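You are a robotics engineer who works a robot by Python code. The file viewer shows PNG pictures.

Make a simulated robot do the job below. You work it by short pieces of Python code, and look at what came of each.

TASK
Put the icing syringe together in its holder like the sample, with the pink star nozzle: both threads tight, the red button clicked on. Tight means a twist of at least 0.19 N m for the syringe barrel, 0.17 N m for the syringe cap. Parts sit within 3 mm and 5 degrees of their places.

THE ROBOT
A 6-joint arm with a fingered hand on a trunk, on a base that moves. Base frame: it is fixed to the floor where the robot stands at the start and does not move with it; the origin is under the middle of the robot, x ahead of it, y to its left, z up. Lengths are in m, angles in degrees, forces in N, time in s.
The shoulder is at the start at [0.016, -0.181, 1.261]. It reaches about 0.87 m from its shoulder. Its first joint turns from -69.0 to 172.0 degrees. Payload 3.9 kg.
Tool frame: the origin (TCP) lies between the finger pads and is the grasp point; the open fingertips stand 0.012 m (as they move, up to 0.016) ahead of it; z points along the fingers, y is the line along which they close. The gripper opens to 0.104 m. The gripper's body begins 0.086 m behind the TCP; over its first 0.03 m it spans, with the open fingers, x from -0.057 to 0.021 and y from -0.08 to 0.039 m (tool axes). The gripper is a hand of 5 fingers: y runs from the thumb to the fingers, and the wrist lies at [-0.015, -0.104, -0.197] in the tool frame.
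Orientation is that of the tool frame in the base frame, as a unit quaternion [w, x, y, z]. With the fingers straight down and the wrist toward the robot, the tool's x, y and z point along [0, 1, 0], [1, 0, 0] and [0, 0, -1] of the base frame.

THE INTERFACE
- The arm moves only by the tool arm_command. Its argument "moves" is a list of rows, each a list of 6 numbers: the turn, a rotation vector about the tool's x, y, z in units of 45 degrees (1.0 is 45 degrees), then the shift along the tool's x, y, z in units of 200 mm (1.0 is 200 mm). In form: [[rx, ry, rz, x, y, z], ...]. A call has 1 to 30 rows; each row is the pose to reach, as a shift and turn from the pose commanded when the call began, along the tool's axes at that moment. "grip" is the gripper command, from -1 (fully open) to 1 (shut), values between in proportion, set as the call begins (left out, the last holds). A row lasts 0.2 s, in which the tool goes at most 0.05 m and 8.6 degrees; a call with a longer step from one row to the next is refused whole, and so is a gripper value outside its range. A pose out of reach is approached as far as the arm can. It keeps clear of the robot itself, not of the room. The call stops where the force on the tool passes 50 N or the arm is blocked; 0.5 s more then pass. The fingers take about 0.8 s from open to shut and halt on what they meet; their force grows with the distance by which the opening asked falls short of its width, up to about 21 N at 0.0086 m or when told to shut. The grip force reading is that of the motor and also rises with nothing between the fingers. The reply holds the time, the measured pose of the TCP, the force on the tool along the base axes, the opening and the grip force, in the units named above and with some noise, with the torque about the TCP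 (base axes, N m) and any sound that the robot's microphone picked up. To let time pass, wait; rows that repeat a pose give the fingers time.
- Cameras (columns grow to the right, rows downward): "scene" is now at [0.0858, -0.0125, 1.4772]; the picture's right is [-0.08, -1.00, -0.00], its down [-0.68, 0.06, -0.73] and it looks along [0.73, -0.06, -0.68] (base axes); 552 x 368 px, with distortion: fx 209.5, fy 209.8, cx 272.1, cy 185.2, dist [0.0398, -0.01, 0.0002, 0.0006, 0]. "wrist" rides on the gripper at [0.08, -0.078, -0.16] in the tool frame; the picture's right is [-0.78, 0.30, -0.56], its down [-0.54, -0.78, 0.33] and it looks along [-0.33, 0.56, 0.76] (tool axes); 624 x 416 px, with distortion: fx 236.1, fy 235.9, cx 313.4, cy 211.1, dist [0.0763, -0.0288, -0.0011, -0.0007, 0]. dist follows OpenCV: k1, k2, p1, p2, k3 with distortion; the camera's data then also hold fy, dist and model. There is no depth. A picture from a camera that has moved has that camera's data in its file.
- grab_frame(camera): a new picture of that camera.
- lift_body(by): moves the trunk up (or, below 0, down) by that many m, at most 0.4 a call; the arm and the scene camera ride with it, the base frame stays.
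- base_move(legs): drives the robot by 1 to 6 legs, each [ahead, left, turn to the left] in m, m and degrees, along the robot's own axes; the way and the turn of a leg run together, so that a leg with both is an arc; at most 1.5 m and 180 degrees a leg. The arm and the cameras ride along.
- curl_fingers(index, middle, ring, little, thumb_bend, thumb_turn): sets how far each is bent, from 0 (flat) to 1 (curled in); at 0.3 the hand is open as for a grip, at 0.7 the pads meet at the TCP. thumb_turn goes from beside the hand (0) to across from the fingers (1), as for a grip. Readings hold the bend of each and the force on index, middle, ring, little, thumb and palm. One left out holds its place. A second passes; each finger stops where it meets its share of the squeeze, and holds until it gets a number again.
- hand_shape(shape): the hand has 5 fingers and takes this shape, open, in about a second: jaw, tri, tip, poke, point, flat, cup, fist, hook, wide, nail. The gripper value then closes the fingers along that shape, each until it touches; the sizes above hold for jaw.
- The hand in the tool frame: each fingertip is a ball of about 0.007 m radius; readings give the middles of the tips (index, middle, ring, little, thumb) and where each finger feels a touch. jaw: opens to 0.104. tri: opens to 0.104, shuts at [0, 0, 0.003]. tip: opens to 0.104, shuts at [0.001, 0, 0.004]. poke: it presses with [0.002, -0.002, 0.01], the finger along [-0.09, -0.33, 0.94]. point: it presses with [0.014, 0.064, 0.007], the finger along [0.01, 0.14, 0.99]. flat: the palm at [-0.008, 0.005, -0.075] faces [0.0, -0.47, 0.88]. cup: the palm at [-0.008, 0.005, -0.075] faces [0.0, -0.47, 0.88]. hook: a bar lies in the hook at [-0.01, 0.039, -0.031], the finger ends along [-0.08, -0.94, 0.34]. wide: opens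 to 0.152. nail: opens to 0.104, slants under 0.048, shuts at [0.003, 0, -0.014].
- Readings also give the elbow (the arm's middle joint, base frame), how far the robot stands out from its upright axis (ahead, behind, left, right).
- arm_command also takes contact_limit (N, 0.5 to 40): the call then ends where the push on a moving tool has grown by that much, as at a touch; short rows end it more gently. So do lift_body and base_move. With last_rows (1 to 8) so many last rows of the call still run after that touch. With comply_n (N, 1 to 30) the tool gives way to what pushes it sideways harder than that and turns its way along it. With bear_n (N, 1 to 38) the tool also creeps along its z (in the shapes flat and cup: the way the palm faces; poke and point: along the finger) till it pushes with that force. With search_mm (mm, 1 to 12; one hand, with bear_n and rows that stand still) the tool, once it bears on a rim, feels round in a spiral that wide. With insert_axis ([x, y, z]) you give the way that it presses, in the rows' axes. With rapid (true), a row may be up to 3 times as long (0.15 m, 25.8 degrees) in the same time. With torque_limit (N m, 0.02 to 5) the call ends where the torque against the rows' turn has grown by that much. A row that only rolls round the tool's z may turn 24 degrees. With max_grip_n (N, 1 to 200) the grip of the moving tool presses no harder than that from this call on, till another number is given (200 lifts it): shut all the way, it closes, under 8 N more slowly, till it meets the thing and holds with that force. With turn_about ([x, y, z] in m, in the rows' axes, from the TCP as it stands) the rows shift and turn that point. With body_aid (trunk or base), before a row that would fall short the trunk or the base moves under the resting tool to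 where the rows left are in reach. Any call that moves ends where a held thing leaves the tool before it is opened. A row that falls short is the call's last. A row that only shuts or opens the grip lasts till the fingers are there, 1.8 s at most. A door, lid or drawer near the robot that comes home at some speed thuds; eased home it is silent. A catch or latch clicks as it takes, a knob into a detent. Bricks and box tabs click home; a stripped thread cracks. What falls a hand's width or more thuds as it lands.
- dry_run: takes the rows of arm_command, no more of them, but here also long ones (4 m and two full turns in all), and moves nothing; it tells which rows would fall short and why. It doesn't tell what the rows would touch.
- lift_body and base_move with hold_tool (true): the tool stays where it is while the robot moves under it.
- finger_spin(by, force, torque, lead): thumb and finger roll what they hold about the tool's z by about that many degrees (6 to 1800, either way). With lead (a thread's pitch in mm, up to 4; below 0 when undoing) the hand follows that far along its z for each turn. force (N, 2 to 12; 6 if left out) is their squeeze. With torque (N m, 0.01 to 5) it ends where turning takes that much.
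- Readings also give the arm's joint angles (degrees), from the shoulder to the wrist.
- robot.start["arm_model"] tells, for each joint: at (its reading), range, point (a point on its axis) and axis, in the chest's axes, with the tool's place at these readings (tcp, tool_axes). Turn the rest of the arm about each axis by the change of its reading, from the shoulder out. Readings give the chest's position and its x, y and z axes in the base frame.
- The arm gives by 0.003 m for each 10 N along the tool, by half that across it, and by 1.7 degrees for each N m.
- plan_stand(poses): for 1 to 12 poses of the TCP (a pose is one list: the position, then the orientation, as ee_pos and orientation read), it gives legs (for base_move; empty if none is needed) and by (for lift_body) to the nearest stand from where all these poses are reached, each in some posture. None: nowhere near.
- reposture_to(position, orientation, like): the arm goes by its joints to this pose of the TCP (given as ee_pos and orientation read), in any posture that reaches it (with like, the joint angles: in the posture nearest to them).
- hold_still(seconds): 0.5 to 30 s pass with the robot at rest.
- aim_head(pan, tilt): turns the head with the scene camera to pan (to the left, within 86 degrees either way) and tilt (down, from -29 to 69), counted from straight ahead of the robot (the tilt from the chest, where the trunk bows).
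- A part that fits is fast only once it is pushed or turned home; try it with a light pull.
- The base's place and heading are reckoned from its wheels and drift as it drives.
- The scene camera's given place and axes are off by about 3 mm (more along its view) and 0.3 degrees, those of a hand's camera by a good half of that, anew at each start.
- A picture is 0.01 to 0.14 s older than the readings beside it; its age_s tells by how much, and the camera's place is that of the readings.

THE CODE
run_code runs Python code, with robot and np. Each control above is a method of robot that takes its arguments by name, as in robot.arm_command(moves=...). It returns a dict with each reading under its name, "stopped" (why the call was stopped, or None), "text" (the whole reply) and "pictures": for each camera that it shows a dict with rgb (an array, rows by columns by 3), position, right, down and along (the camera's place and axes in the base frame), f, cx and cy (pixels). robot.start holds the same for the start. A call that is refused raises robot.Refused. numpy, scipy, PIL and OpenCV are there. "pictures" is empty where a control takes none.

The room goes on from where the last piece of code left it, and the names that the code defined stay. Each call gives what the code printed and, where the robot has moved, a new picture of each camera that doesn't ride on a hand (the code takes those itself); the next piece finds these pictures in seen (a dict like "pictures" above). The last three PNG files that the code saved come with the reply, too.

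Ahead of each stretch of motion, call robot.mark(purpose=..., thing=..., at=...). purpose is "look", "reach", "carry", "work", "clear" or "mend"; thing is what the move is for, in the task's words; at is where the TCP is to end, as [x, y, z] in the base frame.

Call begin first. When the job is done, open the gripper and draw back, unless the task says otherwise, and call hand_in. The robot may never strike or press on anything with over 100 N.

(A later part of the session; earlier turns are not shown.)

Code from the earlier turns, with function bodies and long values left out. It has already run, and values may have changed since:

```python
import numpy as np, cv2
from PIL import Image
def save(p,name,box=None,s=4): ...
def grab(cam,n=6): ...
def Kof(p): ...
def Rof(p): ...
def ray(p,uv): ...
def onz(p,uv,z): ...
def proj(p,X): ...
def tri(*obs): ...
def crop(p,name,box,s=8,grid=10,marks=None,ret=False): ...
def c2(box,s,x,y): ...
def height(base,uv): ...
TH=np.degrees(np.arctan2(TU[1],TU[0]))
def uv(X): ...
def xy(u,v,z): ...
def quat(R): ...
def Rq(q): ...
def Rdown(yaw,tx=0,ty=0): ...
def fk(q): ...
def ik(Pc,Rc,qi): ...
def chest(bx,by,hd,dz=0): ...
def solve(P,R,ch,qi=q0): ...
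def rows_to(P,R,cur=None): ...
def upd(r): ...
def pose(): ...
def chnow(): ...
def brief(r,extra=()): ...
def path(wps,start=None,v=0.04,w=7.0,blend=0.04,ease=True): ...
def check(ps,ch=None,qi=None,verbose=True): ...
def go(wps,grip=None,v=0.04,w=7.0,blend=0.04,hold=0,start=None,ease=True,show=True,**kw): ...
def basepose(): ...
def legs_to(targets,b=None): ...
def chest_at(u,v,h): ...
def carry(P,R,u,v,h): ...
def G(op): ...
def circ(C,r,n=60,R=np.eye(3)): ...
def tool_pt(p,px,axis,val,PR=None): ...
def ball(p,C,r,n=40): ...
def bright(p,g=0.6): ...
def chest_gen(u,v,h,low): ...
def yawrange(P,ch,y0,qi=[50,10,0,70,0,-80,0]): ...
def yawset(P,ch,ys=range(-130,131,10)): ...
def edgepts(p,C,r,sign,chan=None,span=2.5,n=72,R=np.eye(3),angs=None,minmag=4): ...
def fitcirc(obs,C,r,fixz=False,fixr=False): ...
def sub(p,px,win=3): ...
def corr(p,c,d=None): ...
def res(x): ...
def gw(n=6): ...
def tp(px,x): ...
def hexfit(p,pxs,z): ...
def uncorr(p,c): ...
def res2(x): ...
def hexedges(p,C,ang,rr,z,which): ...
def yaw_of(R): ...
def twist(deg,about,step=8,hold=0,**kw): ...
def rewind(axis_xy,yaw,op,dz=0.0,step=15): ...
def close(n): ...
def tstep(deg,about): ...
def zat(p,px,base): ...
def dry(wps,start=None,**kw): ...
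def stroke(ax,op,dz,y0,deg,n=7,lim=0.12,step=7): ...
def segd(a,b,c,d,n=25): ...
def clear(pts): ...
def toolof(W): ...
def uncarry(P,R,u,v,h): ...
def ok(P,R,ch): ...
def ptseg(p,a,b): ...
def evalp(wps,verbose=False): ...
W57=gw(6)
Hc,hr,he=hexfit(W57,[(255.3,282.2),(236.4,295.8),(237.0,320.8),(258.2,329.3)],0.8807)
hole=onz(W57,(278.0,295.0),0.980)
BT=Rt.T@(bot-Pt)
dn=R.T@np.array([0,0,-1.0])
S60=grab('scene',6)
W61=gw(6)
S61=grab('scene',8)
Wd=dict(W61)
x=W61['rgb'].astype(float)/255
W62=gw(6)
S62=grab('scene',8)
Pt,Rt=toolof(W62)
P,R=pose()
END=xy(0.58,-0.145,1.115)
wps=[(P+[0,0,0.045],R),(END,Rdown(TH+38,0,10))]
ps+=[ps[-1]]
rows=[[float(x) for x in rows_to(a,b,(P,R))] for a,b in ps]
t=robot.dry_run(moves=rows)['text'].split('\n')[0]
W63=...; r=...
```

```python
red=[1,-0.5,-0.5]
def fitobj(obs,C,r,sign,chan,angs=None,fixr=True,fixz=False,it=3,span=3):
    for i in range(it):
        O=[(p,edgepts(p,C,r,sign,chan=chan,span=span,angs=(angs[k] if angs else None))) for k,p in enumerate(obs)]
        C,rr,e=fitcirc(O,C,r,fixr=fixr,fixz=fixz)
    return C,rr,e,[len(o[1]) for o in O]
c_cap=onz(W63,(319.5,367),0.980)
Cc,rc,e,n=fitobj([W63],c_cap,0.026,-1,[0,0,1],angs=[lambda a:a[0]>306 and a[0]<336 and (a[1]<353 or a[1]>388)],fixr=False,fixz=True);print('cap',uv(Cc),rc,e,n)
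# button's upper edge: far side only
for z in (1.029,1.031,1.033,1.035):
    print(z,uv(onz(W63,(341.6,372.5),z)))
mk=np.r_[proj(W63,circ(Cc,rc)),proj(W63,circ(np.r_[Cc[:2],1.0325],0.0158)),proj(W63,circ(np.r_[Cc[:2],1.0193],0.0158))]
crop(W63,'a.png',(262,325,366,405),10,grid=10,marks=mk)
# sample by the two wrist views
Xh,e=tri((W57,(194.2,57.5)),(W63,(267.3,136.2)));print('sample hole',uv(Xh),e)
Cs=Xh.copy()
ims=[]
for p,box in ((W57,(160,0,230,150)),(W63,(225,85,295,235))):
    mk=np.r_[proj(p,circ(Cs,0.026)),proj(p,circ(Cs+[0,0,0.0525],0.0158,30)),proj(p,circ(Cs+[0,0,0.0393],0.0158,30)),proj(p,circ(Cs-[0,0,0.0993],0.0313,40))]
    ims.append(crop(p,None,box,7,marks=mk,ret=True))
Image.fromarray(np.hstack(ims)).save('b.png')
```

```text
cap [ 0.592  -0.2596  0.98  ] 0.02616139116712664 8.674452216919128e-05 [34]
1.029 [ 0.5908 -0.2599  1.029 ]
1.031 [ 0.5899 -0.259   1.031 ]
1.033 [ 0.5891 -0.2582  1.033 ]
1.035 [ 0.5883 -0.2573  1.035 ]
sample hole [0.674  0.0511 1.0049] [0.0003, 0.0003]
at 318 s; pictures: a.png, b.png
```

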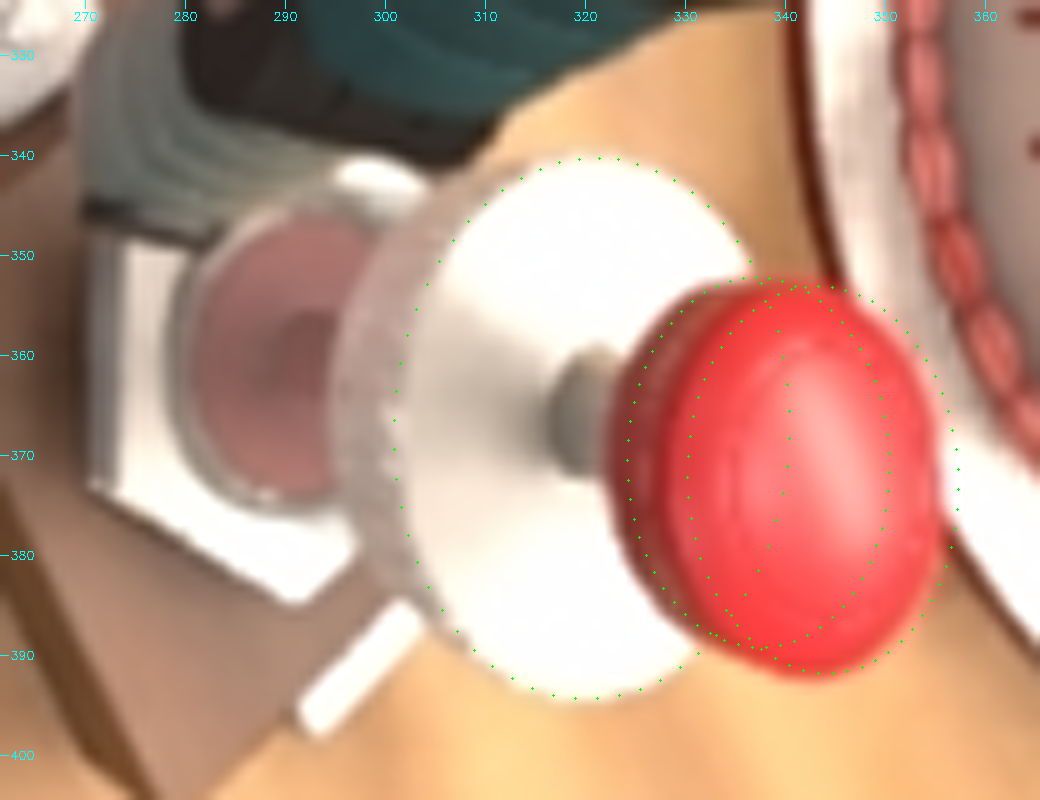

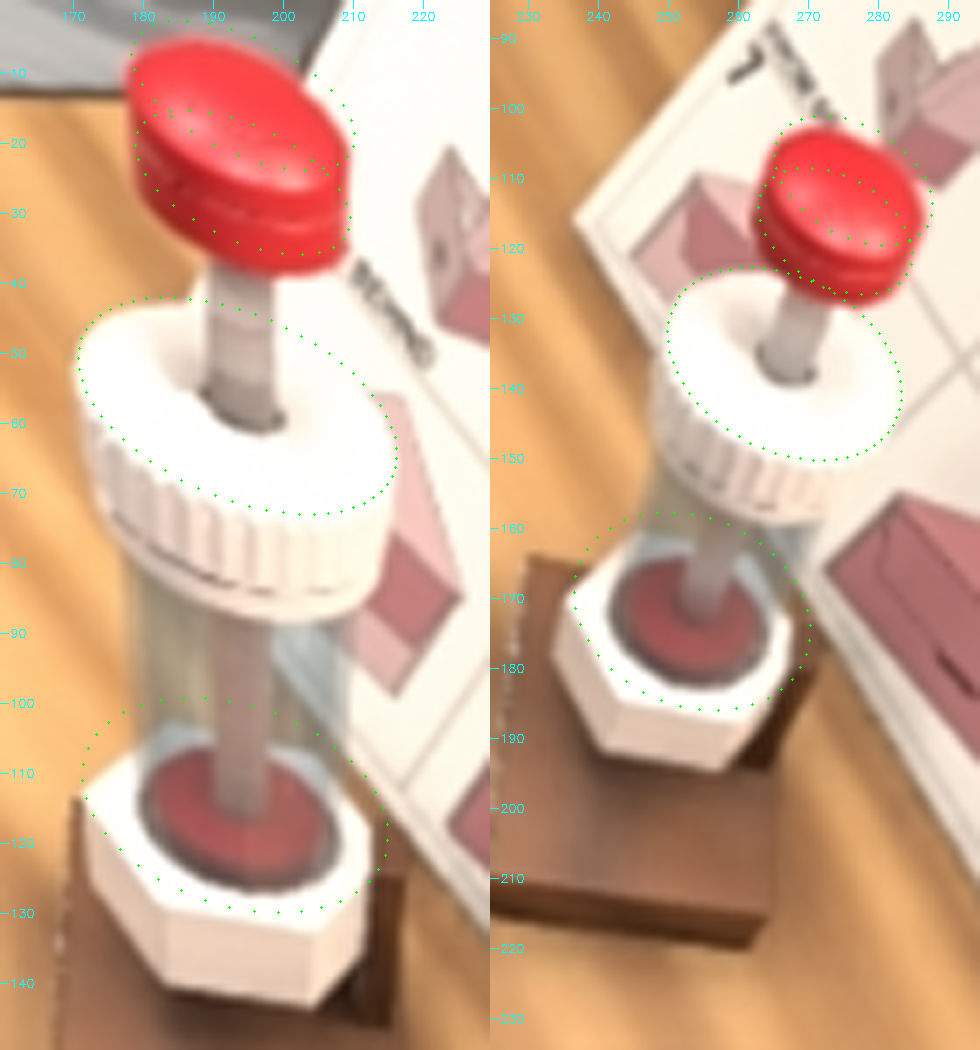

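```python
# mine: cap top and button top edge from W62 and W63
def ed(p,C,r,sign,chan,f,span=3): return (p,edgepts(p,C,r,sign,chan=chan,span=span,angs=f))
C=Cc.copy();r_=0.0261
for i in range(3):
    O=[ed(W63,C,r_,-1,[0,0,1],lambda a:306<a[0]<336 and (a[1]<353 or a[1]>388)),ed(W62,C,r_,-1,[0,0,1],lambda a:(270<a[0]<290 and a[1]<255) or (282<a[0]<290 and a[1]>290))]
    C,r_,e=fitcirc(O,C,r_)
print('my cap',uv(C),round(r_,4),e,[len(o[1]) for o in O]);myC=C
B=np.r_[C[:2],1.031];rb_=0.0158
for i in range(4):
    O=[ed(W63,B,rb_,1,[0,0.5,0.5],lambda a:a[0]>341),ed(W62,B,rb_,1,[0,0.5,0.5],lambda a:(a[0]>322 and 243<a[1]<268) or (295<a[0]<304 and a[1]<245))]
    B,rb_,e=fitcirc(O,B,rb_)
print('my button',uv(B),round(rb_,4),e,[len(o[1]) for o in O],'height over cap',round(B[2]-C[2],4),'off axis',np.linalg.norm((B-C)[:2]).round(4));myB=B
# sample, radii as mine
C=Cs.copy()
for i in range(3):
    O=[ed(W57,C,r_,-1,[0,0,1],lambda a:a[0]<186 and a[1]<54),ed(W57,C,r_,-1,[0,0,1],lambda a:a[0]>211 and a[1]<68),ed(W63,C,r_,-1,[0,0,1],lambda a:(a[0]<261 and a[1]<134) or (a[0]>280 and a[1]<146))]
    O=[o for o in O if len(o[1])]
    C,_,e=fitcirc(O,C,r_,fixr=True)
print('sample cap',uv(C),e,[len(o[1]) for o in O])
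B=C+[0,0,0.0495]
for i in range(3):
    O=[ed(W57,B,rb_,1,[0,0.5,0.5],lambda a:a[1]<8+(a[0]-177)*0.45),ed(W63,B,rb_,1,[0,0.5,0.5],lambda a:a[1]<107+(a[0]-264)*0.45)]
    B,_,e=fitcirc(O,B,rb_,fixr=True)
print('sample button',uv(B),e,[len(o[1]) for o in O],'height over cap',round(B[2]-C[2],4),np.linalg.norm((B-C)[:2]).round(4))
print('lean of mine: cap vs collar', np.degrees(np.linalg.norm((hole-Hc)[:2])/0.0993).round(2))
print('hand to button',np.linalg.norm(pose()[0]-myB).round(3))
```

```text
my cap [ 0.5889 -0.2563  0.9894] 0.0253 0.00012022845205016987 [34, 14]
my button [ 0.587  -0.255   1.0413] 0.0155 0.0005369760739014715 [36, 21] height over cap 0.0519 off axis 0.0023
sample cap [0.6734 0.0504 1.0052] 0.0004287751141332785 [16, 11, 26]
sample button [0.673  0.051  1.0547] 0.00027019293108251387 [36, 37] height over cap 0.0496 0.0007
lean of mine: cap vs collar 0.53
hand to button 0.132
at 318 s; pictures: none, as the robot has not moved
```

Request:
hand_in()

```text
Handed in.
```

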